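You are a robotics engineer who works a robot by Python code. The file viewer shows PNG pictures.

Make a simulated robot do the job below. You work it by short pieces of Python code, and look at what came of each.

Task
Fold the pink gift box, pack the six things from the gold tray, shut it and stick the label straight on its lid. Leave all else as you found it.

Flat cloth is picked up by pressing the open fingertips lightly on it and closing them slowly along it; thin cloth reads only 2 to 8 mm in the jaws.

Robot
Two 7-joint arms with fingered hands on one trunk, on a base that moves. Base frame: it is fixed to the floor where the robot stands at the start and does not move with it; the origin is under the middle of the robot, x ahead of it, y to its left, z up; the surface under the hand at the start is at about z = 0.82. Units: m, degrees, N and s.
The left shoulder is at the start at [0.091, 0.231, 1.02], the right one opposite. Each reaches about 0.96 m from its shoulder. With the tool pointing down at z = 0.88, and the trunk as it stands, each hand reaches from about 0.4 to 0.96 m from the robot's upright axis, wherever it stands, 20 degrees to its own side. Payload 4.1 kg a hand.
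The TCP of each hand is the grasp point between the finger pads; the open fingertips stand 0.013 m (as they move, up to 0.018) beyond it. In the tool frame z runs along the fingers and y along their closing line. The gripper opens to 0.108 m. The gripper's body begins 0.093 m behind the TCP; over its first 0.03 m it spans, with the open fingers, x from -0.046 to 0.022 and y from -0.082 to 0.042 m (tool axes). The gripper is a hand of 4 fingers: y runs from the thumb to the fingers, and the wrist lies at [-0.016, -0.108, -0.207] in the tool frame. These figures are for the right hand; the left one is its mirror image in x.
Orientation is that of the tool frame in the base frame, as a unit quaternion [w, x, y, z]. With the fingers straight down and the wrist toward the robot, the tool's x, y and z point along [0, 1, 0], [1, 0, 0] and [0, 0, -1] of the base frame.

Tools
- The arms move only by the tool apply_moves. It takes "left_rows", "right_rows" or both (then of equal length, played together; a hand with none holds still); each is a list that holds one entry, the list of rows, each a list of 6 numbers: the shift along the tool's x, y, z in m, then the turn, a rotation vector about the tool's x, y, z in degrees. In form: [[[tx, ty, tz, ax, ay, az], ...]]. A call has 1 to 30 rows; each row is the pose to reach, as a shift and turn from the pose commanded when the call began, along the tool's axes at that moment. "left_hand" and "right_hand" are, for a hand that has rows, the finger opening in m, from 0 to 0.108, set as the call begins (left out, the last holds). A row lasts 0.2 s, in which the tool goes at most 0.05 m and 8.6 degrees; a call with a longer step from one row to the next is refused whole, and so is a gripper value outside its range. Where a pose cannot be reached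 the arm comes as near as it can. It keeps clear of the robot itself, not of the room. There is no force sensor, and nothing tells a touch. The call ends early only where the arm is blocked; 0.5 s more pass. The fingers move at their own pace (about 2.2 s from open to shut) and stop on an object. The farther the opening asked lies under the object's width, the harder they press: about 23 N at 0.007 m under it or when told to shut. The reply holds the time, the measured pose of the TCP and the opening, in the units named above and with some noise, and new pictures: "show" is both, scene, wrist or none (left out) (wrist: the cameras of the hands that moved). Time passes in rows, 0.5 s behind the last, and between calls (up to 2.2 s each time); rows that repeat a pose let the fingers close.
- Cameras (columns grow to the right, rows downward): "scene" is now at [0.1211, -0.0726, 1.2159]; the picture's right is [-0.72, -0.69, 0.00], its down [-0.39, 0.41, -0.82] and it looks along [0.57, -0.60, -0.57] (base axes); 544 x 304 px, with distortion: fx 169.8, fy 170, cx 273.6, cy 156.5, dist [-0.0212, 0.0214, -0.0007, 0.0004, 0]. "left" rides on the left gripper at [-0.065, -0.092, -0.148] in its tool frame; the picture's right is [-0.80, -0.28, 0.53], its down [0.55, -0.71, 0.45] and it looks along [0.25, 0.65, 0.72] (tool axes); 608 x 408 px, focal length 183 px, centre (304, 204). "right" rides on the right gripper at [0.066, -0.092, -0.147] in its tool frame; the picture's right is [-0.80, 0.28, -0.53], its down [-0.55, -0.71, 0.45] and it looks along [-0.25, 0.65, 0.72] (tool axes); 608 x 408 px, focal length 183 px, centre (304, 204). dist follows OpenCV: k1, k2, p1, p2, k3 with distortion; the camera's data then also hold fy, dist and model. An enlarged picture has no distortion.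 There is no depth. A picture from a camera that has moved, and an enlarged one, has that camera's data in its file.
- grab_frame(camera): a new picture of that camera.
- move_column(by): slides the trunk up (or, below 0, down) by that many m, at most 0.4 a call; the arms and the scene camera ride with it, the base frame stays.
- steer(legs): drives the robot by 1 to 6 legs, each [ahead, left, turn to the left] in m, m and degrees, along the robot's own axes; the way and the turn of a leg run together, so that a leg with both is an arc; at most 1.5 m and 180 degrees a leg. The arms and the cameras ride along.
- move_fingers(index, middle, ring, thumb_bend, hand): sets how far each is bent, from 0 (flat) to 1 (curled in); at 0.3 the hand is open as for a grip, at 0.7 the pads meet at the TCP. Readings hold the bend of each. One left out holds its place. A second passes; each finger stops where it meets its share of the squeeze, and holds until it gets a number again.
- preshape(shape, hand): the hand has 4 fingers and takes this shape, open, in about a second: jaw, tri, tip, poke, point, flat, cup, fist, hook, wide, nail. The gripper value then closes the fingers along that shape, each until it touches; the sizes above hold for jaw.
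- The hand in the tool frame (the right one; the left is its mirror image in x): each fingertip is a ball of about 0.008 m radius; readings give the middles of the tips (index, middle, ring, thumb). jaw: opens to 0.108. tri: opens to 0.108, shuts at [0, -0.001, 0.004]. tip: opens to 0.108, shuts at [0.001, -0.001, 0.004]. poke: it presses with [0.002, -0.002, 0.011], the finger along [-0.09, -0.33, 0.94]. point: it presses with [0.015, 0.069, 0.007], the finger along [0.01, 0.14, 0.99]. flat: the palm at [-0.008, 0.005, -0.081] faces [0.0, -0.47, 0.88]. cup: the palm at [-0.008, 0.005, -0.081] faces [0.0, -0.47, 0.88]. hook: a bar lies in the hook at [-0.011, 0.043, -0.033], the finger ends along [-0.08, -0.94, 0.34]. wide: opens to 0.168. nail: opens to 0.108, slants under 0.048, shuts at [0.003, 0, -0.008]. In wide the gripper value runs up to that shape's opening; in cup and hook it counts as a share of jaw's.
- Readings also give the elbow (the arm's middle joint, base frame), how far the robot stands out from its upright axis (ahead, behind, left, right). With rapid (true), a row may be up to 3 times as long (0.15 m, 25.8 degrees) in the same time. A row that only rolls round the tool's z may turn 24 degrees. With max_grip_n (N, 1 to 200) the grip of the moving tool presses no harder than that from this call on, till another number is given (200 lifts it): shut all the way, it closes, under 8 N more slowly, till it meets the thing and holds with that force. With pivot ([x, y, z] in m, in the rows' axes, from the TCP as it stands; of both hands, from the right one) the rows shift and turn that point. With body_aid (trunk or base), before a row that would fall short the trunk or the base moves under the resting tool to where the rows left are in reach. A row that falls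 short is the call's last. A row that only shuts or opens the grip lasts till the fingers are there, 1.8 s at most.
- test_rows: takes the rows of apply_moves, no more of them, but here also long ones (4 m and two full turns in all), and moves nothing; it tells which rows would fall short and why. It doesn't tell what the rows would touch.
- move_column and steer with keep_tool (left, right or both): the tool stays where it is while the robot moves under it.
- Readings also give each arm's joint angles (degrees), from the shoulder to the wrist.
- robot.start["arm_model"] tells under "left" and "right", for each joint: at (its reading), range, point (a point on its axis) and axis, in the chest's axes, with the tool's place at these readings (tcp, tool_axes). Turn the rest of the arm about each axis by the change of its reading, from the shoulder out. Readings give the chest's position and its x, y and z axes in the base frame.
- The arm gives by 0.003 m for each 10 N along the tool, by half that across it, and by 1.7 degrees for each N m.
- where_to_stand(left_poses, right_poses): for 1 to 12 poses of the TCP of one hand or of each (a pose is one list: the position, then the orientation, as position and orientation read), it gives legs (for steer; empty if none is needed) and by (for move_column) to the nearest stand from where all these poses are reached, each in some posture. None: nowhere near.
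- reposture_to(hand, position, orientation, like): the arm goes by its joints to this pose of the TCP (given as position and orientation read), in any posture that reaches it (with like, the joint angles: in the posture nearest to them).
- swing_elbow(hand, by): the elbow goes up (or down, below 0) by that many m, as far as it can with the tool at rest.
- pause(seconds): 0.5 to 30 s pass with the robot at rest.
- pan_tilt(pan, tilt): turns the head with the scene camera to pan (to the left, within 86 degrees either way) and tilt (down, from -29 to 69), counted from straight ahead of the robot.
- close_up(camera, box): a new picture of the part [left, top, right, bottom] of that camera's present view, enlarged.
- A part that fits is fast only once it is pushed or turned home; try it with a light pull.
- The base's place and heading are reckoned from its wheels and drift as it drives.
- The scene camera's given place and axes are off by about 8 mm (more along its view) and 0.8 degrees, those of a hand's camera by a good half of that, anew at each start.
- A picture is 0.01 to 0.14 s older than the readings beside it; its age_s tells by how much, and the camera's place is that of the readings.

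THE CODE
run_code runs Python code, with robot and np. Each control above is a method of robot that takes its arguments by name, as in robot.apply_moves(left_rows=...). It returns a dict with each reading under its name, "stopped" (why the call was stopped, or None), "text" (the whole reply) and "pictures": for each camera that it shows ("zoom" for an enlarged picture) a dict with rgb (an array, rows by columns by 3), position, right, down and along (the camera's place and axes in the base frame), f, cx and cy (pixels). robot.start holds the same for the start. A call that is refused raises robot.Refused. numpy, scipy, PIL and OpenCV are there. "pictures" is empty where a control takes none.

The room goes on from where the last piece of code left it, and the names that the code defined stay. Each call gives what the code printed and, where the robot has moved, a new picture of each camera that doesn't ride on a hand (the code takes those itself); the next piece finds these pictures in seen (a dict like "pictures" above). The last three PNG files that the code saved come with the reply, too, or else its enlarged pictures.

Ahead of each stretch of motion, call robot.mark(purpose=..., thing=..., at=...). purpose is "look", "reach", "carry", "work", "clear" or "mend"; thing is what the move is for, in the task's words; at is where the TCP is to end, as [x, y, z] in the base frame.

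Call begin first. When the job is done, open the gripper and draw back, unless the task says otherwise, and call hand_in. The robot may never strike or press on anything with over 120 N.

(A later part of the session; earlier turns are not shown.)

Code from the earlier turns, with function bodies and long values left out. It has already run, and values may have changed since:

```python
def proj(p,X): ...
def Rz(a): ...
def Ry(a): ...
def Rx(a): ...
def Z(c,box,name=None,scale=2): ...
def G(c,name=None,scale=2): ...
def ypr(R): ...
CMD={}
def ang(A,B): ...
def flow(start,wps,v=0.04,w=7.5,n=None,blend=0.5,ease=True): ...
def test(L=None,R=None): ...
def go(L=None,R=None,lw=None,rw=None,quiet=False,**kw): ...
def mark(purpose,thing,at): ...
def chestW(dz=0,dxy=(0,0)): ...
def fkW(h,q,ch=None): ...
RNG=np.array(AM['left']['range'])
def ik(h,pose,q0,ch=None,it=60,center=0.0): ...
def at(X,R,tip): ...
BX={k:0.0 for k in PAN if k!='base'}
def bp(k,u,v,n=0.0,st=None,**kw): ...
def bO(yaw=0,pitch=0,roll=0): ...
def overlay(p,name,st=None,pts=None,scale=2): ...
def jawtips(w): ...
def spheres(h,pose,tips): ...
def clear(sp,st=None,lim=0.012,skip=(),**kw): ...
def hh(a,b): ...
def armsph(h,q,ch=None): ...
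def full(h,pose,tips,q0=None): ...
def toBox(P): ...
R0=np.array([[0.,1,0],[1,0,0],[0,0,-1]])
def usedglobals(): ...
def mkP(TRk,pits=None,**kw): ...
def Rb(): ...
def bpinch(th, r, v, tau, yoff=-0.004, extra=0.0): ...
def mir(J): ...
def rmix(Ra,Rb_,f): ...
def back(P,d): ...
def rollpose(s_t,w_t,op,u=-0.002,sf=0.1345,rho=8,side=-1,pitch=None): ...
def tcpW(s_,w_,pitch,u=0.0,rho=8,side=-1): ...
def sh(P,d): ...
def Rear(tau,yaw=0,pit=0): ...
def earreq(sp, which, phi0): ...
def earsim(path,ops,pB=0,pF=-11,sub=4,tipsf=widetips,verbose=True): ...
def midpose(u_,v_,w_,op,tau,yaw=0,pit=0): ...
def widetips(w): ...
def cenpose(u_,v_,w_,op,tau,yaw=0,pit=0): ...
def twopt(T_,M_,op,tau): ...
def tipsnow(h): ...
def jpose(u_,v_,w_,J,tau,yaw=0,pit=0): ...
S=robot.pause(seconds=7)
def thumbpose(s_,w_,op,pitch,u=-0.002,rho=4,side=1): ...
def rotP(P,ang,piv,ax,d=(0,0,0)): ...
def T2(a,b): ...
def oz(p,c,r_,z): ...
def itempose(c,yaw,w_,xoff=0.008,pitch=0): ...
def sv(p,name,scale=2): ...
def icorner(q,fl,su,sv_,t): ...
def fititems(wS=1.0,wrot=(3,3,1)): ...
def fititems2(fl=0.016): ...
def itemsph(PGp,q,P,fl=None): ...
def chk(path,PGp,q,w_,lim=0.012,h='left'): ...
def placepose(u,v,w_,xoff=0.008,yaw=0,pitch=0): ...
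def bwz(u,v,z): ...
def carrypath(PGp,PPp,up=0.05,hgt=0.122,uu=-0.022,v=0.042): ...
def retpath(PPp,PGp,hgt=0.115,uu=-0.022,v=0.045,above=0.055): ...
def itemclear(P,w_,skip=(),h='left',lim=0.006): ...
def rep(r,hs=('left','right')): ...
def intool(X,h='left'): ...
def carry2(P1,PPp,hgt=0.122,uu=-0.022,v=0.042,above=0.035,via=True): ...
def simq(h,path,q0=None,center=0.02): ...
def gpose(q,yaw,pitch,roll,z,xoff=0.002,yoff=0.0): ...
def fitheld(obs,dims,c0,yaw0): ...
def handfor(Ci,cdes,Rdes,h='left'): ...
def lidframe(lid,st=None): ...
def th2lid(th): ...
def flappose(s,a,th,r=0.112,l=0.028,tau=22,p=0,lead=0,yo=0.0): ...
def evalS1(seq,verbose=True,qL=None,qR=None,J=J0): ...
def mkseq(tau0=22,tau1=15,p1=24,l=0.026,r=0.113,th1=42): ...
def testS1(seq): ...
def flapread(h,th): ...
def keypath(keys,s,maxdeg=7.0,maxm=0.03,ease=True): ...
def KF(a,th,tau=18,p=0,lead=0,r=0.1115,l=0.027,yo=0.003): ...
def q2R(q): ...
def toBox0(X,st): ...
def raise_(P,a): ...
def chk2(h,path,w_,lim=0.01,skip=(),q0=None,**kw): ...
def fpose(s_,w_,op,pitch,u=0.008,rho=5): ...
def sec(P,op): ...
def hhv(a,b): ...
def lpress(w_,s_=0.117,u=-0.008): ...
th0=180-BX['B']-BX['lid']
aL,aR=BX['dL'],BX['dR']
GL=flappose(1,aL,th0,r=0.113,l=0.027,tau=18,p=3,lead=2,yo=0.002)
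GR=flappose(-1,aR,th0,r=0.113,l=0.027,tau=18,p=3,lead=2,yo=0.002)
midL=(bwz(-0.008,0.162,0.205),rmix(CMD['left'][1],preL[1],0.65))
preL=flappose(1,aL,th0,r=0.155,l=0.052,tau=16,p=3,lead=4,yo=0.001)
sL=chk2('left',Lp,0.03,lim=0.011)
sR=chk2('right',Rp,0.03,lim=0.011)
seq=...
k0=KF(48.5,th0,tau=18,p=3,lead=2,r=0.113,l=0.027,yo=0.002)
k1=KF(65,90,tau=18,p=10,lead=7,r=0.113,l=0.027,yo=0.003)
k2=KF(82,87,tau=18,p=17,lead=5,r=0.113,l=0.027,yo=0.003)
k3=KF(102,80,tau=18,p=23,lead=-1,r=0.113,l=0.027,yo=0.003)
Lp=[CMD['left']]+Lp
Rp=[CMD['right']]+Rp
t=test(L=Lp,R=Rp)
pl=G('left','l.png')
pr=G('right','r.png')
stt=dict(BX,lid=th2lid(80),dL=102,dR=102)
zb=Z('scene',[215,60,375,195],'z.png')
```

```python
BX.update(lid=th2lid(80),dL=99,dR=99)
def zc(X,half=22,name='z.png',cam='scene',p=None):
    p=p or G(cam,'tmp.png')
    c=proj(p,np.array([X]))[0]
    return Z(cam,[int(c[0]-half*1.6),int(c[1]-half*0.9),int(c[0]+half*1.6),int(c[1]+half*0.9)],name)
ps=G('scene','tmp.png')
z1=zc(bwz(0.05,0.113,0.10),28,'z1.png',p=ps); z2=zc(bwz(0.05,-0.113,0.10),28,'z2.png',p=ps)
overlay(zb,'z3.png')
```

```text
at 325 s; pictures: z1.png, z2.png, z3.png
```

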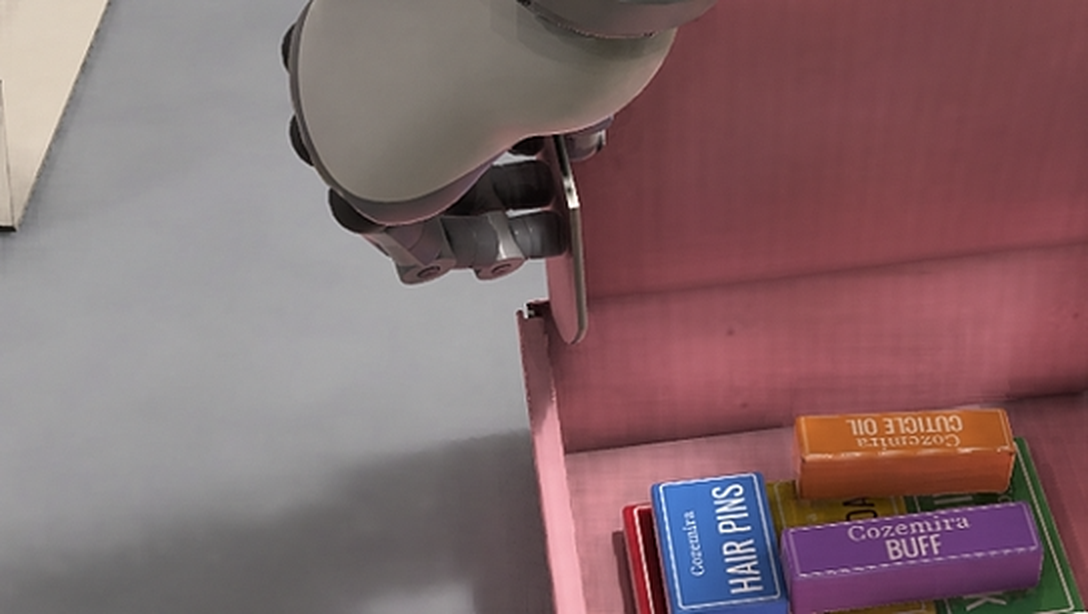

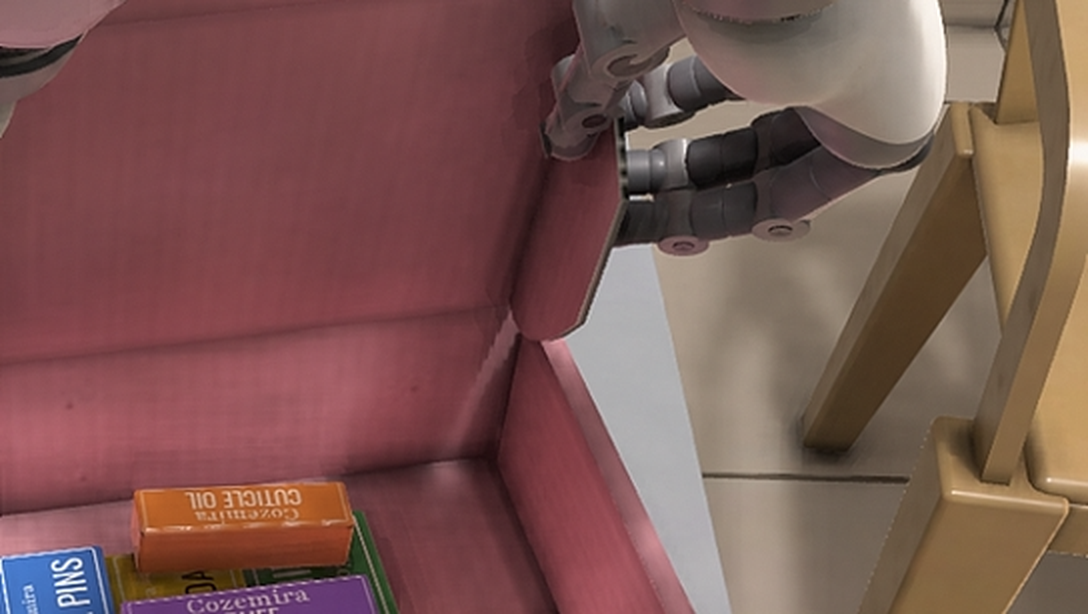

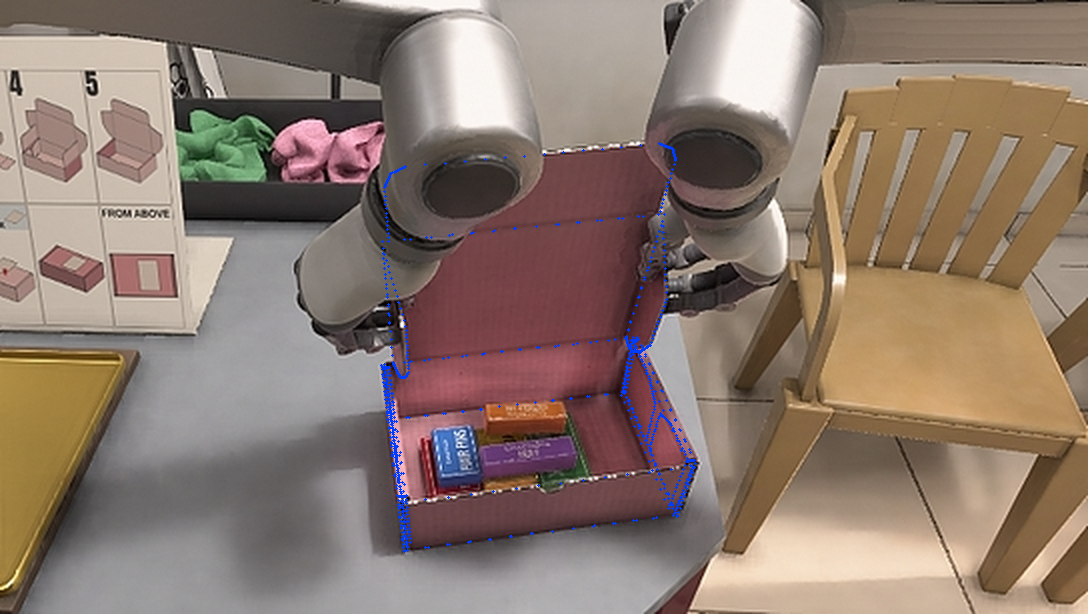

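```python
k4=KF(103,72,tau=16.5,p=23.5,lead=-1.5,r=0.113,l=0.027,yo=0.003)
k5=KF(103,64,tau=15,p=24,lead=-2,r=0.113,l=0.027,yo=0.003)
Lp,Rp=keypath([k3,k4,k5],1,maxdeg=3.0,maxm=0.008)
t=test(L=Lp,R=Rp); print(len(Lp))
assert 'short' not in t['text']
mark('work',"lid of the pink gift box",Lp[-1][0])
go(L=Lp,R=Rp)
print(flapread('left',64)); print(flapread('right',64))
stt=dict(BX,lid=th2lid(64),dL=100,dR=100)
zb=Z('scene',[215,60,375,195],'z.png'); overlay(zb,'z.png',st=stt)
z1=zc(bwz(0.05,0.113,0.10),28,'z1.png',p=ps); z2=zc(bwz(0.05,-0.113,0.10),28,'z2.png',p=ps)
```

```text
every row is in reach
left fingertips at the last pose, as now bent (base frame): [[0.559, -0.544, 0.985], [0.547, -0.543, 0.974], [0.532, -0.546, 0.965], [0.553, -0.557, 0.988]]
right fingertips at the last pose, as now bent (base frame): [[0.556, -0.771, 0.986], [0.543, -0.77, 0.974], [0.528, -0.766, 0.965], [0.549, -0.756, 0.988]]
6
t 326.7 stopped None chest z 1.1925
  l [-0.0026  0.0369  0.1662] [111.8 -28.7 -40.8] err mm [-0.2  1.4  1. ] deg 1.5 w 0.0013 wide [0.71, 0.7, 0.7, 0.69]
     tips [[-0.0052, 0.0055, 0.0043], [0.0095, 0.0062, 0.0027], [0.027, 0.0071, -0.0002], [-0.0009, -0.01, 0.0025]] q [103.6, 33.3, -98.5, 105.9, -112.4, 90.1, 30.3] elb [-0.15  0.27  0.5 ]
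  r [ 0.0302 -0.1845  0.1661] [-95.5 -29.   40.4] err mm [ 1.7 -2.5  0.9] deg 1.1 w 0.0031 jaw [0.71, 0.71, 0.71, 0.67]
     tips [[0.0062, 0.0043, 0.0029], [-0.0088, 0.0058, 0.0048], [-0.0281, 0.0051, -0.0003], [0.0007, -0.012, 0.0014]] q [86.5, 60.1, -84.6, 116.3, -128.1, 81.2, -0.1] elb [-0.21 -0.48  0.44]
[[ 0.1094  0.0029  0.0207]
 [ 0.1067  0.0014  0.0352]
 [ 0.1043  0.0001  0.0527]
 [ 0.1156 -0.0117  0.0242]]
[[ 0.1106  0.0037  0.019 ]
 [ 0.1045  0.0017  0.0327]
 [ 0.1043 -0.0006  0.0526]
 [ 0.1167 -0.0119  0.0235]]
at 327 s; pictures: scene, z.png, z1.png, z2.png
```

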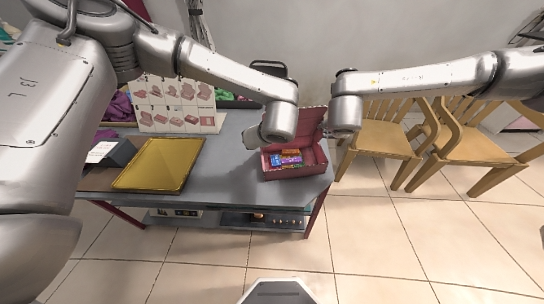

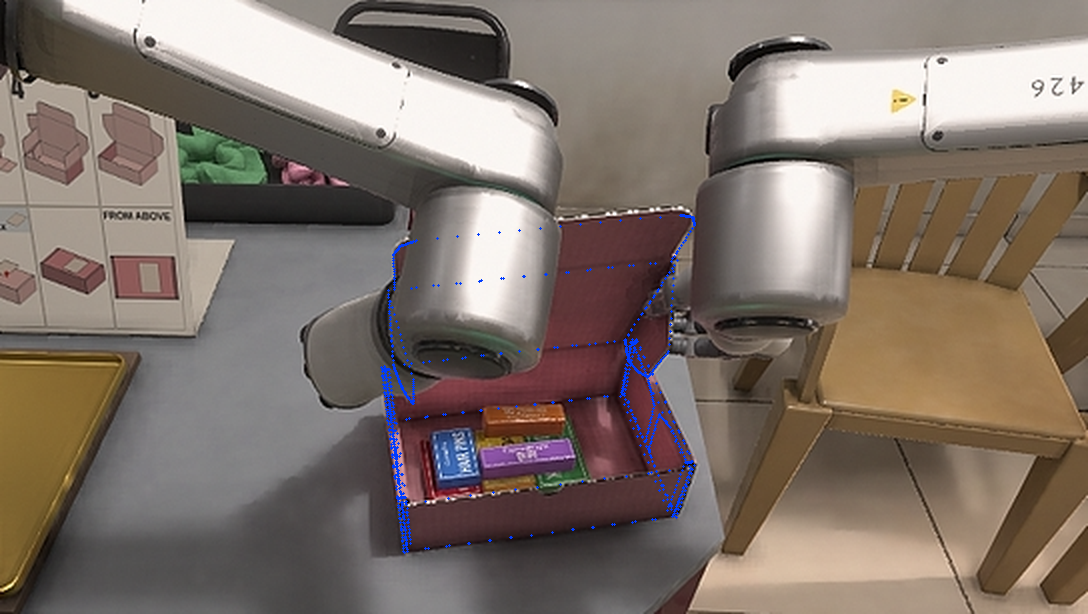

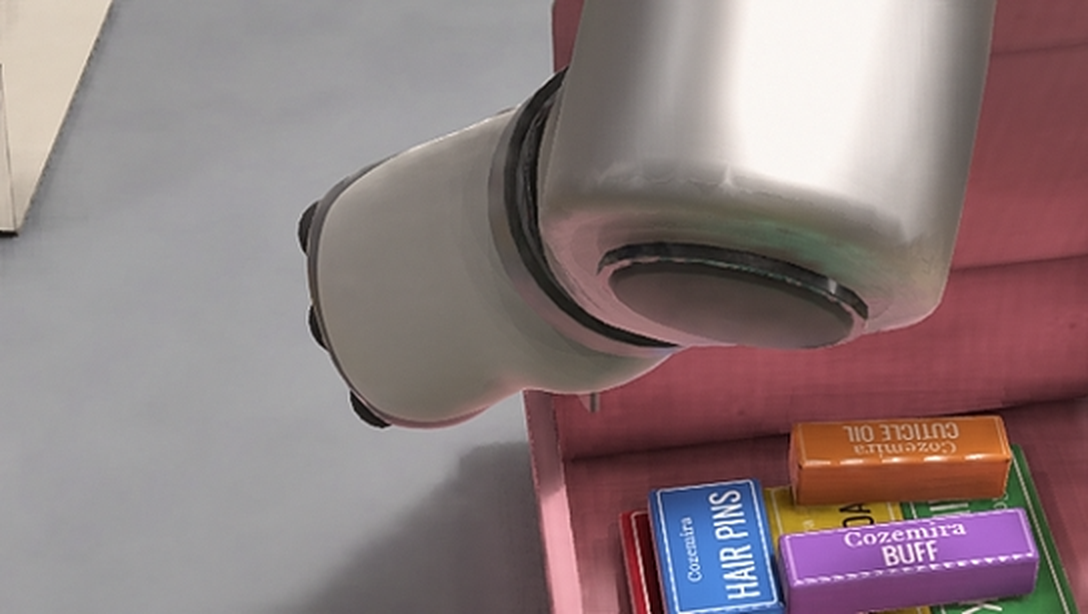

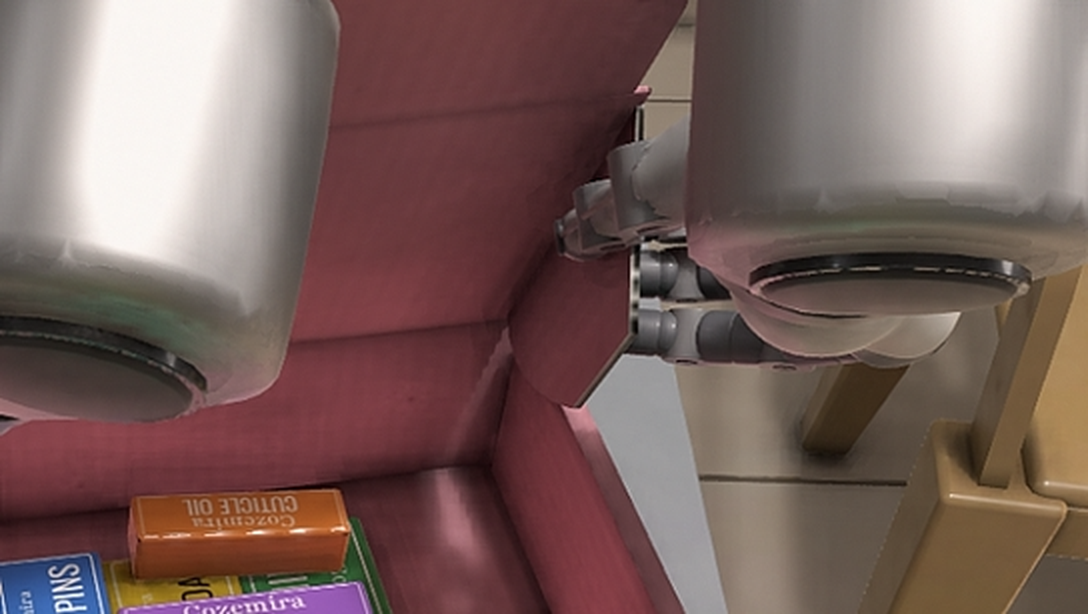

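```python
k6=KF(101,52,tau=13,p=24,lead=-2,r=0.113,l=0.027,yo=0.003)
k7=KF(97,41,tau=11,p=22,lead=-1,r=0.113,l=0.027,yo=0.003)
Lp,Rp=keypath([k5,k6,k7],1,maxdeg=4.0,maxm=0.010)
t=test(L=Lp,R=Rp); print(len(Lp))
assert 'short' not in t['text']
sL=chk2('left',Lp[-2:],0.003,lim=0.008,skip=('dL',),lid=th2lid(41),dL=97,dR=97); sR=chk2('right',Rp[-2:],0.003,lim=0.008,skip=('dR',),lid=th2lid(41),dL=97,dR=97)
print(hh(sL[-1],sR[-1]))
assert hhv(sL[-1],sR[-1])>0.02
mark('work',"lid of the pink gift box",Lp[-1][0])
go(L=Lp,R=Rp)
print(flapread('left',41)); print(flapread('right',41))
stt=dict(BX,lid=th2lid(41),dL=96,dR=96)
zb=Z('scene',[215,60,375,195],'z.png'); overlay(zb,'z.png',st=stt)
pl=G('left','l.png'); pr=G('right','r.png')
overlay(pl,'l.png',st=stt); overlay(pr,'r.png',st=stt)
```

```text
every row is in reach
left fingertips at the last pose, as now bent (base frame): [[0.529, -0.54, 0.95], [0.521, -0.539, 0.937], [0.51, -0.54, 0.924], [0.522, -0.554, 0.951]]
right fingertips at the last pose, as now bent (base frame): [[0.525, -0.773, 0.951], [0.519, -0.773, 0.938], [0.506, -0.771, 0.923], [0.518, -0.758, 0.951]]
6
   l 0 [-0.019  0.112  0.133] lid~i8(in)7 
  q end [ 102.   21. -108.  113. -129.  102.   52.]
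   r 0 [-0.019 -0.112  0.133] lid~i8(in)7 
  q end [  79.   58.  -91.  130. -160.   89.   17.]
w3/w3 35
t 328.4 stopped None chest z 1.1903
  l [-0.0319  0.0346  0.1303] [109.9 -30.2 -60.5] err mm [-0.1  0.4  1.2] deg 1.3 w 0.0018 wide [0.71, 0.7, 0.7, 0.68]
     tips [[-0.0048, 0.004, 0.0036], [0.0098, 0.0066, 0.0035], [0.027, 0.0071, -0.0002], [-0.0009, -0.01, 0.0025]] q [103.0, 20.7, -109.0, 113.0, -128.4, 101.6, 52.8] elb [-0.14  0.19  0.47]
  r [ 0.0004 -0.1903  0.1314] [-94.3 -30.9  60.2] err mm [ 0.5 -1.4  2.3] deg 0.9 w 0.003 jaw [0.71, 0.71, 0.71, 0.67]
     tips [[0.0061, 0.0027, 0.002], [-0.0088, 0.0058, 0.0048], [-0.0281, 0.0051, -0.0003], [0.0007, -0.012, 0.0014]] q [78.2, 58.2, -90.2, 130.2, -160.4, 90.5, 16.9] elb [-0.21 -0.48  0.39]
[[ 0.1101  0.0031  0.0209]
 [ 0.1063  0.0041  0.0352]
 [ 0.1059  0.0041  0.0527]
 [ 0.1152 -0.01    0.0246]]
[[ 0.1127  0.0036  0.0189]
 [ 0.106   0.0039  0.0329]
 [ 0.107   0.003   0.0528]
 [ 0.1174 -0.0105  0.0239]]
at 328 s; pictures: scene, z.png, l.png, r.png
```

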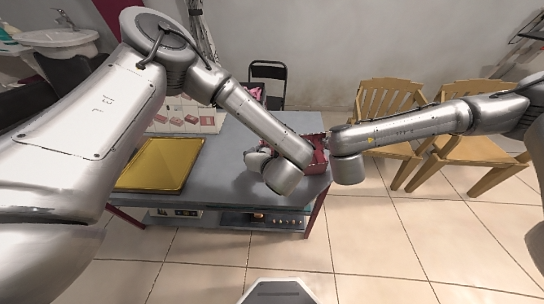

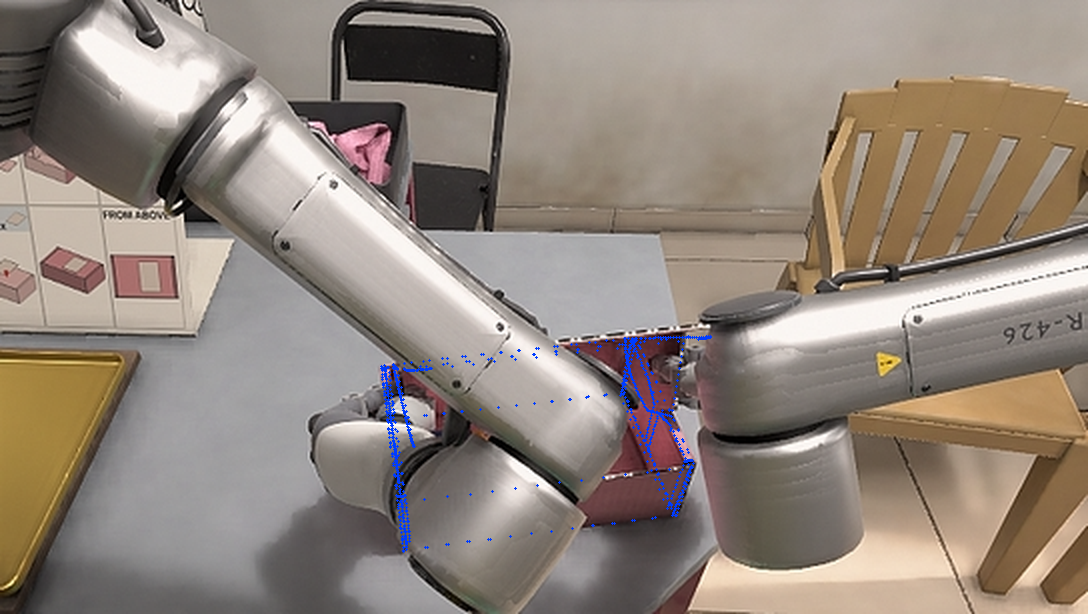

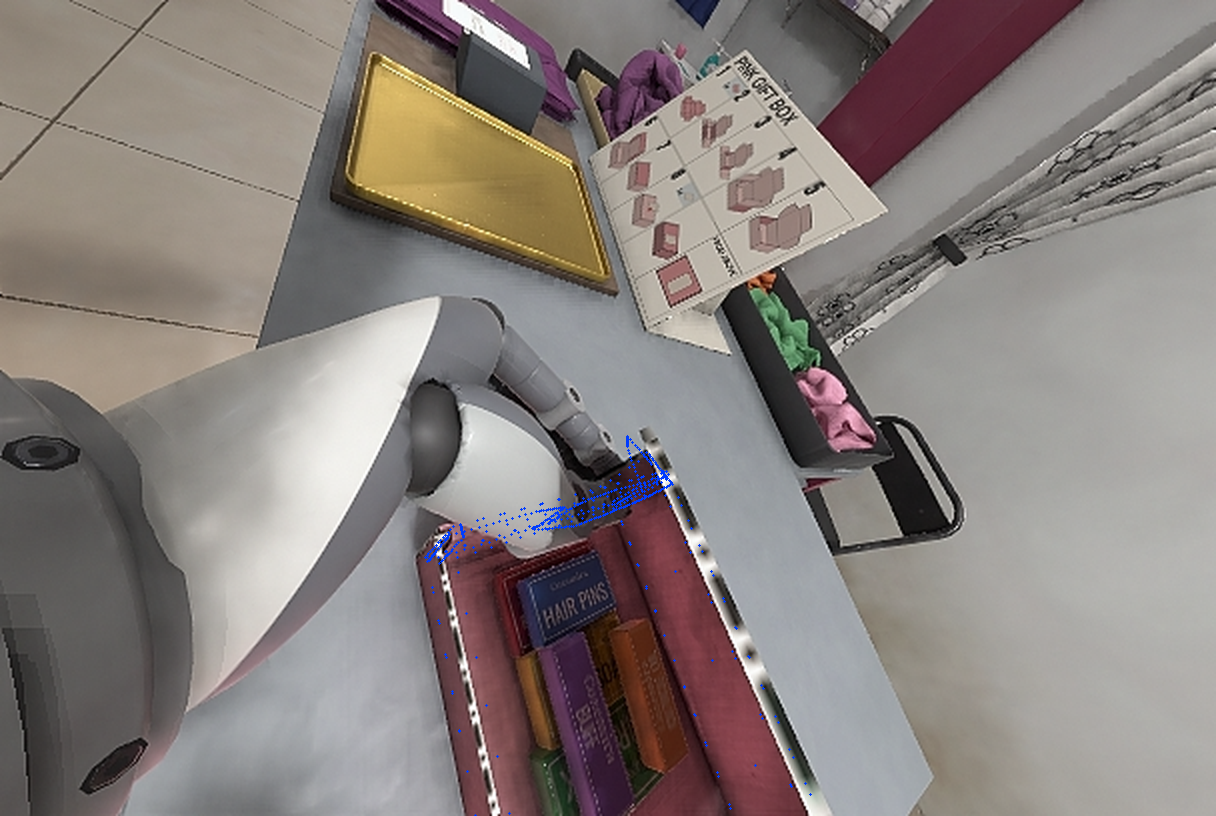

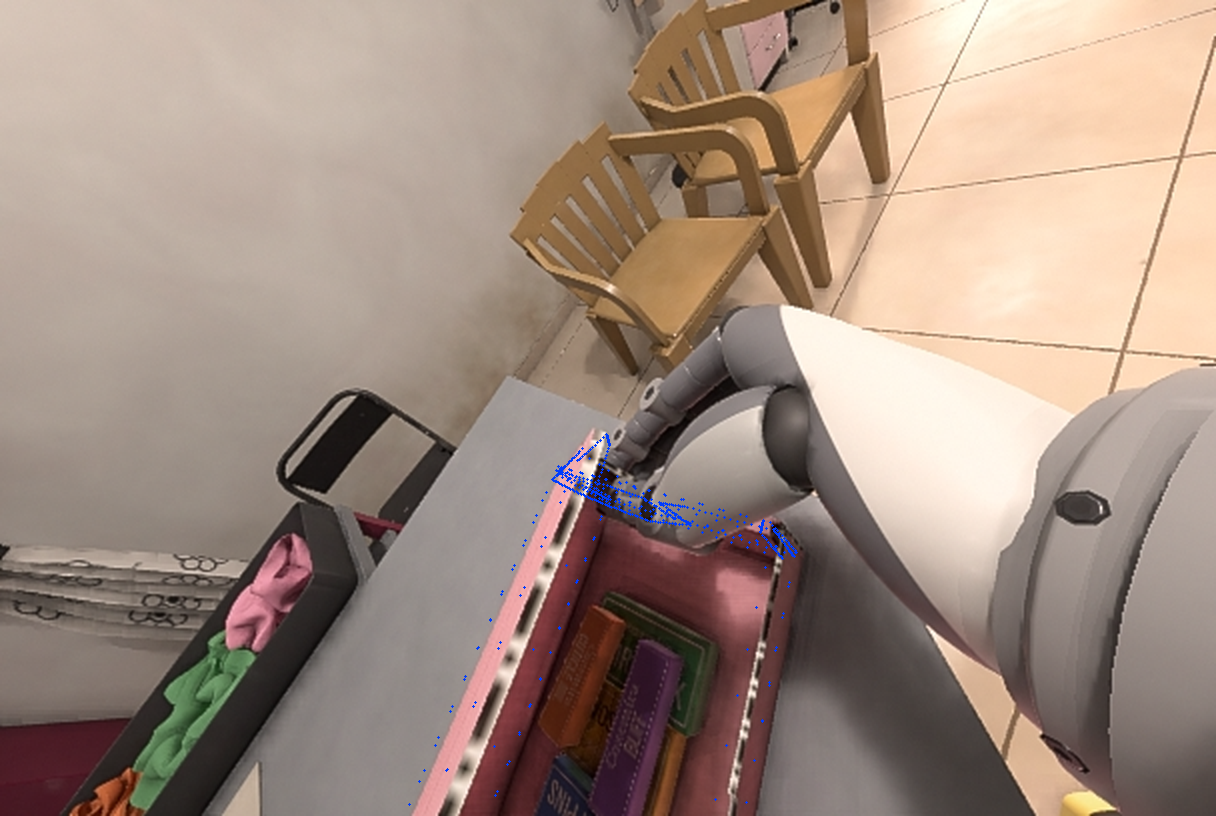

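```python
BX.update(lid=th2lid(41.5),dL=95,dR=95)
z2=zc(bwz(0.0,-0.10,0.08),30,'z2.png',p=ps); overlay(z2,'z3.png')
print(S['left_joint angles'],S['right_joint angles'])
```

```text
[103.0, 20.7, -109.0, 113.0, -128.4, 101.6, 52.8] [78.2, 58.2, -90.2, 130.2, -160.4, 90.5, 16.9]
at 328 s; pictures: z2.png, z3.png
```

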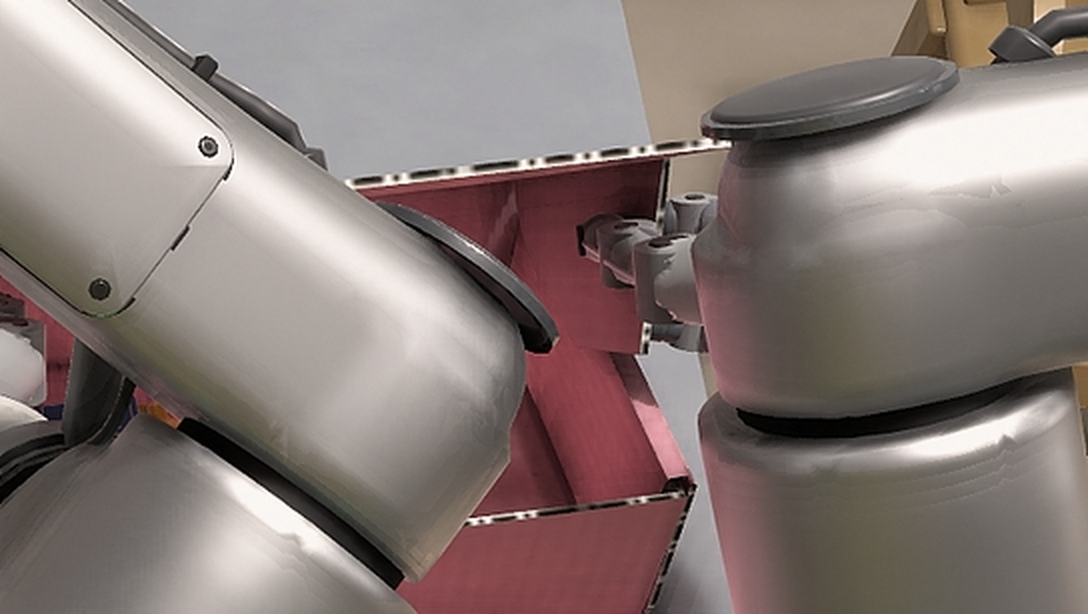

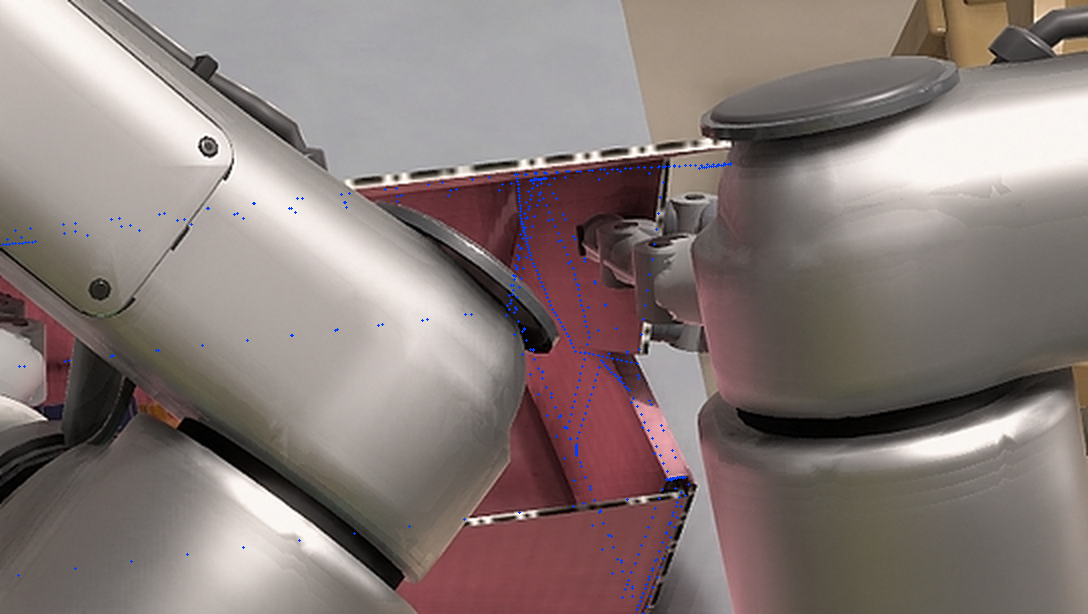

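```python
BX.update(lid=th2lid(42.5))
def lidpt(th,r,v,n): 
    o,er,ev,nn=lidframe(th2lid(th)); return o+er*r+ev*v+nn*n
print('hinge',np.round(toBox(lidpt(0,0,0,0)),4),'front wall top',np.round(toBox(bp('F',-0.1525,0)),4))
def cclamp(th,psi,rho,op=0.092,rt=0.08,vt=-0.04,gap=0.0,tg=0.0):
    """thumb ball on the lid at rt, nearest finger ball on the back wall; pitch solved"""
    J=jawtips(op); T=lidpt(th,rt,vt,-0.0095-tg)
    oB=bp('B',0.12,0); nB=bp('B',0.12,0,-1)-oB
    def pose(p):
        R=Rz(BX['yaw'])@Ry(-p)@Rz(psi)@Rx(rho)@R0; return at(T,R,J[3])
    def f(p):
        P=pose(p); return ((P[0]+J[:3]@P[1].T-oB)@nB).min()-0.0095-gap
    from scipy.optimize import brentq
    ps_=np.arange(-85,5,2.); v_=[f(p) for p in ps_]
    for a,b,fa,fb in zip(ps_,ps_[1:],v_,v_[1:]):
        if fa<0<=fb: p=brentq(f,a,b); return pose(p),p
    return None,None
for op,rt in ((0.095,0.075),):
  for psi in (0,-15,-30):
    for rho in (35,50,65,80):
        out=[]; q=np.array([90,60,-87,100,-115,75,-50.])
        for th in (42,22):
            P,p=cclamp(th,psi,rho,op,rt,vt=-0.05)
            if P is None: out.append('none'); continue
            sp,q,e=full('right',P,jawtips(op),q)
            F_=np.array([toBox(x) for x in P[0]+jawtips(op)[:3]@P[1].T]); i=F_[:,0].argmin()
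            out.append('p%.0f f%s%s q%s e%.3f turn%.0f [%s]'%(p,'imr'[i],np.round(F_[i],3)[1:],np.round(q).astype(int).tolist(),e,ang(P[1],CMD['right'][1]),clear(sp,lim=0.008,skip=('eBR','eBL'),lid=th2lid(th),dR=90,dL=90)))
        print(psi,rho,'\n     '.join(out))
```

```text
hinge [ 0.0816 -0.      0.0755] front wall top [-0.0826 -0.      0.0749]
0 35 p-53 fr[-0.07   0.039] q[75, 32, -79, 33, -58, 85, -152] e0.000 turn99 [B~r8(out)-0 lid~t3(out)-1]
     p-43 fr[-0.07   0.031] q[72, 41, -77, 52, -63, 70, -148] e0.000 turn94 [B~r8(out)-0 lid~t3(out)-1]
0 50 p-51 fr[-0.066  0.038] q[69, 40, -74, 46, -53, 73, -144] e0.000 turn89 [B~r8(out)-1 lid~t3(out)-1]
     p-40 fr[-0.066  0.03 ] q[65, 46, -72, 59, -57, 61, -145] e0.000 turn85 [B~r8(out)-0 lid~t3(out)-1]
0 65 p-49 fr[-0.062  0.037] q[61, 45, -68, 56, -49, 62, -138] e0.000 turn80 [B~r8(out)-1 lid~t3(out)-1]
     p-39 fr[-0.062  0.029] q[56, 49, -65, 65, -52, 51, -144] e0.000 turn77 [B~r8(out)-0 lid~t3(out)-1 sR~r1(out)5]
0 80 p-48 fr[-0.057  0.037] q[52, 48, -62, 65, -46, 50, -134] e0.000 turn73 [B~r2(out)-3 lid~t3(out)-1 dR~tb2(out)7 sR~r2(in)-2 iR~r2(in)4]
     p-38 fr[-0.057  0.028] q[46, 48, -57, 70, -47, 43, -144] e0.000 turn71 [B~r2(out)-6 lid~t3(out)-1 dR~tb2(out)3 sR~r2(in)-5 iR~r2(in)2]
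-15 35 p-49 fr[-0.098  0.049] q[78, 40, -81, 49, -68, 77, -133] e0.000 turn89 [B~r8(out)-0 lid~t3(out)-1]
     p-37 fr[-0.098  0.043] q[76, 48, -81, 66, -75, 62, -126] e0.000 turn83 [B~r8(out)-1 lid~t3(out)-1]
-15 50 p-47 fr[-0.094  0.048] q[72, 47, -77, 61, -65, 63, -124] e0.000 turn77 [B~r8(out)-0 lid~t3(out)-1]
     p-35 fr[-0.094  0.041] q[68, 53, -76, 74, -72, 49, -122] e0.000 turn71 [B~r8(out)-0 lid~t3(out)-1 sR~r4(out)6]
-15 65 p-46 fr[-0.09   0.045] q[65, 53, -73, 70, -63, 49, -118] e0.000 turn67 [B~r8(out)-0 lid~t3(out)-1 sR~r4(out)4]
     p-35 fr[-0.09   0.039] q[60, 57, -71, 79, -68, 36, -120] e0.000 turn63 [B~r5(out)-1 lid~t3(out)-1 sR~r4(out)-0 iR~r5(in)5]
-15 80 p-46 fr[-0.085  0.043] q[57, 56, -69, 78, -61, 35, -114] e0.000 turn59 [B~r5(out)-5 lid~t3(out)-1 sR~r4(out)-5 iR~r5(in)2]
     p-34 fr[-0.085  0.036] q[49, 57, -64, 83, -64, 25, -122] e0.000 turn57 [B~r5(out)-7 lid~t3(out)-1 sR~r4(out)-7 tR~m3(in)8 iR~r5(in)-0]
-30 35 p-40 fr[-0.122  0.07 ] q[82, 46, -84, 66, -82, 69, -109] e0.000 turn76 [B~r8(out)-0 lid~t3(out)-1 dR~r8(out)6 sR~r8(in)2 tR~r8(in)7 iR~r8(in)6]
     p-22 fr[-0.122  0.071] q[82, 55, -86, 86, -100, 52, -91] e0.000 turn66 [B~r8(out)-0 lid~t3(out)-1 dR~r8(out)6 sR~r8(in)2 tR~r8(in)6 iR~r8(in)6]
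-30 50 p-39 fr[-0.119  0.067] q[77, 54, -81, 76, -84, 55, -99] e0.000 turn63 [B~r8(out)-1 lid~t3(out)-1 dR~r8(out)7 sR~r8(in)3 tR~r7(in)7 iR~r8(in)6]
     p-22 fr[-0.119  0.066] q[76, 60, -84, 92, -105, 38, -81] e0.000 turn55 [B~r8(out)-0 lid~t3(out)-1 dR~r8(out)7 sR~r7(out)1 tR~r7(in)5 iR~r8(in)6]
-30 65 p-38 fr[-0.115  0.063] q[72, 59, -80, 84, -87, 40, -88] e0.000 turn52 [B~r8(out)-1 lid~t3(out)-1 dR~r7(out)8 sR~r7(out)0 tR~r7(in)6 iR~r8(out)5]
     p-23 fr[-0.115  0.061] q[69, 63, -80, 96, -116, 27, -66] e0.000 turn46 [B~r7(out)-2 lid~t3(out)-1 dR~r7(out)8 sR~r7(out)-2 tR~r6(in)4 iR~r8(out)5]
-30 80 p-39 fr[-0.111  0.059] q[68, 63, -80, 90, -97, 25, -71] e0.000 turn44 [B~r7(out)-4 lid~t3(out)-1 dR~r7(out)8 sR~r6(out)-2 tR~r6(in)4 iR~r7(in)3]
     p-24 fr[-0.111  0.055] q[57, 64, -69, 99, -133, 21, -48] e0.000 turn41 [B~r7(out)-5 lid~t3(out)-1 sR~r6(out)-3 tR~m6(out)7 iR~r7(in)2]
at 328 s; pictures: none, as the robot has not moved
```

```python
PSI,RHO,OPR,RT,VT=-10,45,0.095,0.075,-0.025
th_=42.5
CP,p=cclamp(th_,PSI,RHO,OPR,RT,VT,gap=0.005,tg=0.004)
print(p,np.round(toBox(CP[0]),3),ypr(CP[1]),np.round([toBox(x) for x in CP[0]+jawtips(OPR)@CP[1].T],3))
P_=CMD['right']; o,er,ev,nn=lidframe(th2lid(th_))
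w1=(P_[0]+er*0.035-ev*0.012,P_[1])
w2=(bwz(-0.045,-0.185,0.185),rmix(P_[1],CP[1],0.25))
w3=(bwz(0.035,-0.125,0.185),rmix(P_[1],CP[1],0.7))
w4=back(CP,0.035)
Rp=[(P_[0]+er*0.0004,P_[1]),(P_[0]+er*0.002,P_[1])]; Rp+=flow(Rp[-1],[w1,w2,w3,w4,CP],v=0.03,w=7)
print(len(Rp))
wfun=lambda i:min(OPR,0.003+0.01*(i+1))
sR=chk2('right',Rp,wfun,lim=0.012,skip=('eBR','eBL','eFR','eFL'),dR=90,dL=90)
sL=chk2('left',[CMD['left']],0.003,lim=0.0)
print([hh(sL[0],b) for b in sR])
t=test(R=Rp)
```

```text
-48.35974011228848 [ 0.076 -0.032  0.1  ] [-33.1 -52.7  22.2] [[ 0.116 -0.033  0.06 ]
 [ 0.105 -0.046  0.053]
 [ 0.095 -0.061  0.049]
 [ 0.035 -0.025  0.136]]
18
   r 0 [-0.022 -0.113  0.129] dR~r8(out)-0 
   r 1 [-0.023 -0.113  0.13 ] dR~r8(out)4 
   r 2 [-0.034 -0.118  0.141] dR~t3(in)10 
   r 3 [-0.047 -0.135  0.158] dR~t3(in)11 
   r 8 [-0.011 -0.16   0.185] tuck~t3(out)7 
   r 9 [ 0.003 -0.149  0.185] tuck~t3(out)8 
   r 14 [ 0.077 -0.075  0.137] B~r8(out)9 lid~r8(out)8 dR~r8(in)11 
   r 16 [ 0.081 -0.039  0.105] B~r8(out)9 lid~t3(out)11 
   r 17 [ 0.076 -0.032  0.1  ] B~r8(out)5 lid~t3(out)3 
  q end [  82.   43.  -97.   56.  -45.   61. -136.]
   l 0 [-0.022  0.113  0.129] dL~m8(out)-1 
  q end [ 103.   21. -109.  113. -128.  101.   52.]
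['w3/w3 36', 'w3/w3 36', 'w3/w3 44', 'w3/w2 81', 'w3/flange 123', 'w3/flange 153', 'w3/flange 175', 'w3/t2 182', 'w3/t3 179', 'w3/t3 180', 'w3/t3 184', 'w3/t3 190', 't1/t3 185', 't2/t3 174', 't2/t3 164', 't3/t3 151', 't3/t3 133', 't3/t3 124']
every row is in reach
right fingertips at the last pose, as now bent (base frame): [[0.623, -0.685, 0.917], [0.615, -0.696, 0.909], [0.604, -0.711, 0.905], [0.611, -0.687, 0.926]]
at 328 s; pictures: scene
```

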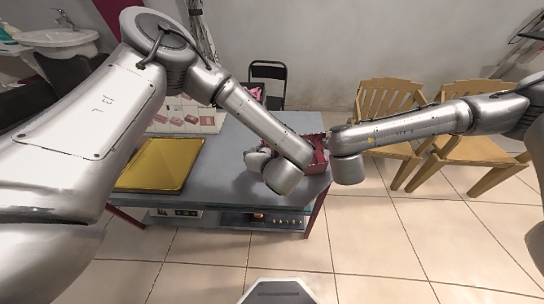

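```python
w2=(bwz(-0.042,-0.198,0.185),rmix(P_[1],CP[1],0.25))
w3=(bwz(0.048,-0.135,0.19),rmix(P_[1],CP[1],0.7))
w4=sh(back(CP,0.035),Rb()@np.array([0.006,0,0]))
Rp=[(P_[0]+er*0.0004,P_[1]),(P_[0]+er*0.002,P_[1])]; Rp+=flow(Rp[-1],[w1,w2,w3,w4,CP],v=0.032,w=7)
print(len(Rp))
sR=chk2('right',Rp,wfun,lim=0.012,skip=('eBR','eBL','eFR','eFL'),dR=90,dL=90)
def tuckpt(th,phi,d,v,n): return bp('tuck',0.308+d,v,n,lid=th2lid(th),tuck=phi)
def tuckpose(th,phi,d,pitch,op,v0=0.0,yaw=0,off=0.0):
    """middle fingertip ball on the tuck's outer face"""
    return at(tuckpt(th,phi,d,v0+0.0098,-0.0093-off),bO(yaw,pitch,0),mir(jawtips(op))[1])
q=np.array([60,30,-60,110,-60,60,0.])
for th,phi,d,pt,op in [(42,0,.056,52,.003),(41,25,.055,62,.003),(39,50,.053,72,.003),(38,50,.053,72,.04),(35,80,.050,66,.04),(31,110,.047,58,.04),(23,110,.047,58,.04)]:
    P=tuckpose(th,phi,d,pt,op); sp,q,e=full('left',P,mir(jawtips(op)),q)
    PR_,_=cclamp(th,PSI,RHO,OPR,RT,VT); spR,_,_=full('right',PR_,jawtips(OPR),[82,43,-97,56,-45,61,-136])
    print(th,phi,np.round(toBox(P[0]),3),np.round(q),'%.3f'%e,clear(sp,lim=0.012,lid=th2lid(th),tuck=phi,dL=90,dR=90,skip=('eBR','eBL','eFR','eFL')),'|',hh(sp,spR),'tip',np.round(toBox(tuckpt(th,phi,.068,0,0)),3))
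```

```text
18
   r 0 [-0.022 -0.113  0.129] dR~r8(out)-0 
   r 1 [-0.023 -0.113  0.13 ] dR~r8(out)4 
   r 2 [-0.035 -0.118  0.141] dR~t3(in)10 
   r 3 [-0.046 -0.138  0.159] dR~t3(in)10 
   r 16 [ 0.083 -0.039  0.105] B~r8(out)10 lid~t3(out)12 
   r 17 [ 0.076 -0.032  0.1  ] B~r8(out)5 lid~t3(out)3 
  q end [  82.   43.  -98.   56.  -45.   61. -136.]
42 0 [-0.078 -0.     0.219] [ 122.    3. -109.  114. -135.  114.  -32.] 0.000 tuck~r8(out)-1 | i8/t3 121 tip [-0.084 -0.     0.225]
41 25 [-0.093  0.     0.195] [ 128.  -13. -120.  108. -126.  115.  -17.] 0.000 tuck~i8(out)-1 | i8/t3 121 tip [-0.101  0.     0.196]
39 50 [-0.099  0.     0.165] [ 127.  -23. -131.  100. -120.  115.   -8.] 0.025 tuck~t3(in)-2 | i8/t3 114 tip [-0.106  0.     0.16 ]
38 50 [-0.107  0.     0.144] [ 123.  -23. -132.   98. -120.  115.   -8.] 0.042 tuck~i8(out)-1 | i8/t3 114 tip [-0.107  0.     0.157]
35 80 [-0.102 -0.     0.112] [ 118.  -23. -131.   97. -124.  115.  -10.] 0.020 tuck~m8(out)-1 | i8/t3 98 tip [-0.093 -0.     0.116]
31 110 [-0.087 -0.     0.09 ] [ 118.  -22. -130.   98. -126.  109.  -12.] 0.000 F~t3(out)7 tuck~i8(out)-1 | i8/t3 78 tip [-0.064 -0.     0.089]
23 110 [-0.091 -0.     0.068] [ 114.  -23. -132.   95. -128.  111.  -13.] 0.000 F~m8(in)9 tuck~i8(out)-1 | i8/t3 78 tip [-0.065  0.     0.068]
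at 328 s; pictures: none, as the robot has not moved
```

```python
def allq(h,P,n=40,seed=0):
    rng=np.random.default_rng(seed); out=[]
    for i in range(n):
        q0=RNG[:,0]+rng.random(7)*np.ptp(RNG,axis=1)
        q,e,pts=ik(h,P,q0,it=80)
        if e<0.001: out.append((np.minimum(q-RNG[:,0],RNG[:,1]-q).min(),q,pts[3]))
    out.sort(key=lambda a:-a[0]); return out
for (th,phi,d,pt,op) in [(39,50,.053,65,.003),(23,110,.047,50,.04)]:
    P=tuckpose(th,phi,d,pt,op,yaw=-10)
    for m,q,el in allq('left',P)[:12]: print(th,phi,round(m),np.round(q).astype(int).tolist(),np.round(el,2))
for yaw in (0,-10,-20,-30):
  for pt in (45,55,65):
    q=np.array([110,15,-109,113,-128,100,0.]); out=[]
    for th,phi,d,op in [(42,0,.056,.003),(39,45,.053,.003),(35,80,.050,.04),(23,110,.047,.04)]:
        P=tuckpose(th,phi,d,pt,op,yaw=yaw); q,e,pts=ik('left',P,q,it=100,center=0.02); out.append('%s e%.3f'%(np.round(q).astype(int).tolist(),e))
    print(yaw,pt,out[1],out[3])
```

```text
39 50 29 [18, 6, -66, 109, -77, -72, 73] [-0.4   0.23  0.01]
39 50 13 [-7, -9, -45, 131, 114, 40, -143] [-0.56  0.14 -0.  ]
39 50 13 [3, -1, -51, 131, 112, 54, -136] [-0.5   0.19 -0.01]
39 50 11 [-8, -12, -47, 108, -96, -37, 70] [-0.56  0.12  0.  ]
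39 50 4 [-19, -19, -39, 129, 122, 22, -157] [-0.62  0.08  0.03]
39 50 2 [56, 15, -98, 112, -51, -113, 94] [-0.21  0.25  0.16]
39 50 0 [127, -20, -128, 111, -131, 115, -6] [-0.28 -0.07  0.48]
39 50 0 [129, -20, -142, 129, 53, -115, -163] [-0.28 -0.07  0.49]
39 50 0 [129, -20, -142, 129, 53, -115, -163] [-0.28 -0.07  0.49]
39 50 0 [58, 15, -100, 113, -49, -115, 96] [-0.2   0.24  0.17]
39 50 0 [57, 17, -84, 131, 128, 115, -108] [-0.2   0.25  0.17]
39 50 0 [58, 15, -100, 113, -49, -115, 96] [-0.2   0.24  0.17]
23 110 29 [14, 6, -65, 106, -66, -72, 73] [-0.43  0.23  0.  ]
23 110 18 [0, -2, -46, 126, 124, 56, -140] [-0.52  0.19 -0.01]
23 110 18 [37, 15, -86, 108, -50, -97, 89] [-0.29  0.27  0.07]
23 110 18 [6, 3, -50, 126, 124, 65, -134] [-0.48  0.22 -0.01]
23 110 16 [-4, -7, -51, 104, -77, -49, 64] [-0.54  0.15 -0.01]
23 110 10 [45, 18, -77, 125, 138, 105, -105] [-0.25  0.28  0.11]
23 110 9 [-14, -14, -38, 125, 128, 38, -154] [-0.59  0.11  0.01]
23 110 6 [52, 16, -99, 110, -38, -109, 102] [-0.23  0.26  0.14]
23 110 0 [106, -7, -122, 110, -151, 115, -25] [-0.19  0.02  0.42]
23 110 0 [115, -14, -144, 123, 40, -108, -172] [-0.22 -0.02  0.45]
23 110 0 [115, -14, -144, 123, 40, -108, -172] [-0.22 -0.02  0.45]
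23 110 0 [106, -7, -122, 110, -151, 115, -25] [-0.19  0.02  0.42]
0 45 [128, -4, -114, 112, -124, 102, -22] e0.000 [118, -15, -124, 102, -127, 101, -16] e0.000
0 55 [128, -12, -119, 109, -124, 109, -17] e0.000 [116, -22, -130, 97, -127, 108, -13] e0.000
0 65 [128, -20, -125, 104, -122, 114, -11] e0.000 [109, -23, -135, 91, -130, 115, -13] e0.023
-10 45 [128, -2, -116, 119, -134, 101, -20] e0.000 [118, -13, -127, 110, -138, 101, -14] e0.000
-10 55 [128, -11, -121, 116, -134, 109, -13] e0.000 [115, -21, -133, 105, -136, 109, -9] e0.000
-10 65 [128, -20, -128, 111, -130, 114, -6] e0.000 [109, -23, -139, 98, -137, 115, -8] e0.021
-20 45 [128, 0, -120, 126, -145, 100, -18] e0.000 [117, -11, -130, 117, -149, 102, -12] e0.000
-20 55 [128, -10, -125, 123, -144, 110, -10] e0.000 [114, -20, -137, 111, -147, 111, -5] e0.000
-20 65 [129, -21, -132, 117, -138, 115, 1] e0.000 [109, -23, -143, 104, -146, 115, -2] e0.024
-30 45 [128, 2, -124, 132, -158, 99, -17] e0.000 [116, -8, -135, 122, -163, 103, -12] e0.000
-30 55 [127, -9, -130, 128, -157, 111, -7] e0.000 [113, -18, -142, 116, -159, 113, -3] e0.000
-30 65 [129, -23, -139, 121, -146, 115, 8] e0.007 [108, -23, -147, 109, -156, 115, 1] e0.033
at 328 s; pictures: none, as the robot has not moved
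```

```python
o,er,ev,nn=lidframe(th2lid(42.5))
PL0=CMD['left']
def jpath(q0,q1,n=12,h='left',tips=None,**kw):
    out=[]
    for t in np.linspace(0,1,n):
        q=np.array(q0)*(1-t)+np.array(q1)*t; p,R,pts,axs=fkW(h,q,chestW())
        sp=[x for x in spheres(h,(p,R),tips if tips is not None else mir(jawtips(0.03))) if x[0]!='wrist']+armsph(h,q); out.append(sp)
        print('%.2f'%t,np.round(toBox(p),3),ypr(R),'elb',np.round(pts[3],2),clear(sp,lim=0.05,**kw))
    return out
Pst=(PL0[0]+er*0.05+ev*0.06,PL0[1]); qs,e,_=ik('left',Pst,S['left_joint angles']); print(np.round(qs),e)
Pen=back(tuckpose(42,0,.056,55,.03,yaw=-5),0.07)
cands=allq('left',Pen,60)
for m,q,el in cands[:14]: print(round(m),np.round(q).astype(int).tolist(),np.round(el,2))
qe,e,_=ik('left',Pen,[25,10,-66,109,-77,-72,73],it=100); print(np.round(qe),e)
_=jpath(qs,qe)
```

```text
[ 106.   27. -109.  127. -127.  105.   58.] 9.377342726033987e-06
5 [41, 1, -75, 122, -58, -110, 58] [-0.28  0.17  0.08]
4 [137, -5, -110, 121, -123, 111, -17] [-0.28 -0.02  0.59]
3 [-1, -19, -53, 141, 117, 65, -164] [-0.53  0.08  0.02]
3 [3, -16, -53, 141, 117, 69, -162] [-0.5   0.09  0.01]
3 [37, 1, -61, 141, 122, 108, -145] [-0.3   0.18  0.07]
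2 [-2, -21, -60, 119, -79, -62, 38] [-0.53  0.06  0.02]
1 [45, 2, -77, 122, -56, -114, 61] [-0.26  0.18  0.1 ]
0 [134, -3, -108, 122, -125, 115, -20] [-0.27 -0.01  0.58]
0 [144, -6, -124, 141, 59, -106, -172] [-0.31 -0.03  0.61]
0 [144, -6, -124, 141, 59, -106, -172] [-0.31 -0.03  0.61]
0 [-10, -23, -52, 140, 118, 56, -168] [-0.57  0.05  0.03]
0 [46, 3, -78, 122, -55, -115, 62] [-0.26  0.18  0.1 ]
0 [-5, -23, -59, 119, -80, -59, 38] [-0.55  0.05  0.03]
0 [46, 3, -78, 122, -55, -115, 62] [-0.26  0.18  0.1 ]
[ 21.  -9. -66. 120. -70. -88.  47.] 6.25297718139395e-05
0.00 [-0.058  0.173  0.163] [109.8 -31.  -59.5] elb [-0.15  0.23  0.5 ] lid~t3(in)41 tuck~t2(in)42 dL~t3(out)38
0.09 [-0.148  0.121  0.063] [108.4 -36.3 -33.7] elb [-0.14  0.22  0.44] F~i8(out)46 eFL~i8(out)47 sL~i8(out)47 table~r8 28
0.18 [-0.266  0.064  0.011] [107.4 -42.8  -7.8] elb [-0.13  0.22  0.39] 
0.27 [-0.388  0.005  0.016] [105.7 -50.9  17.8] elb [-0.14  0.21  0.33] 
0.36 [-0.485 -0.051  0.075] [101.4 -62.8  42.8] elb [-0.15  0.2   0.27] 
0.45 [-0.535 -0.099  0.169] [ 85.2 -88.1  65.6] elb [-0.17  0.2   0.22] 
0.55 [-0.529 -0.131  0.274] [  16.8 -167.7   74.4] elb [-0.2   0.19  0.17] 
0.64 [-0.469 -0.144  0.362] [-21.4 140.   57.8] elb [-0.23  0.18  0.13] 
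0.73 [-0.373 -0.133  0.407] [-25.4 117.8  37.8] elb [-0.27  0.17  0.09] 
0.82 [-0.268 -0.101  0.4  ] [-20.4  99.   20. ] elb [-0.31  0.16  0.06] 
0.91 [-0.184 -0.052  0.341] [-10.3  78.4   6.7] elb [-0.36  0.15  0.04] 
1.00 [-0.143  0.006  0.248] [ 3.1 55.   0. ] elb [-0.4   0.13  0.02] tuck~m8(in)48
at 328 s; pictures: none, as the robot has not moved
```

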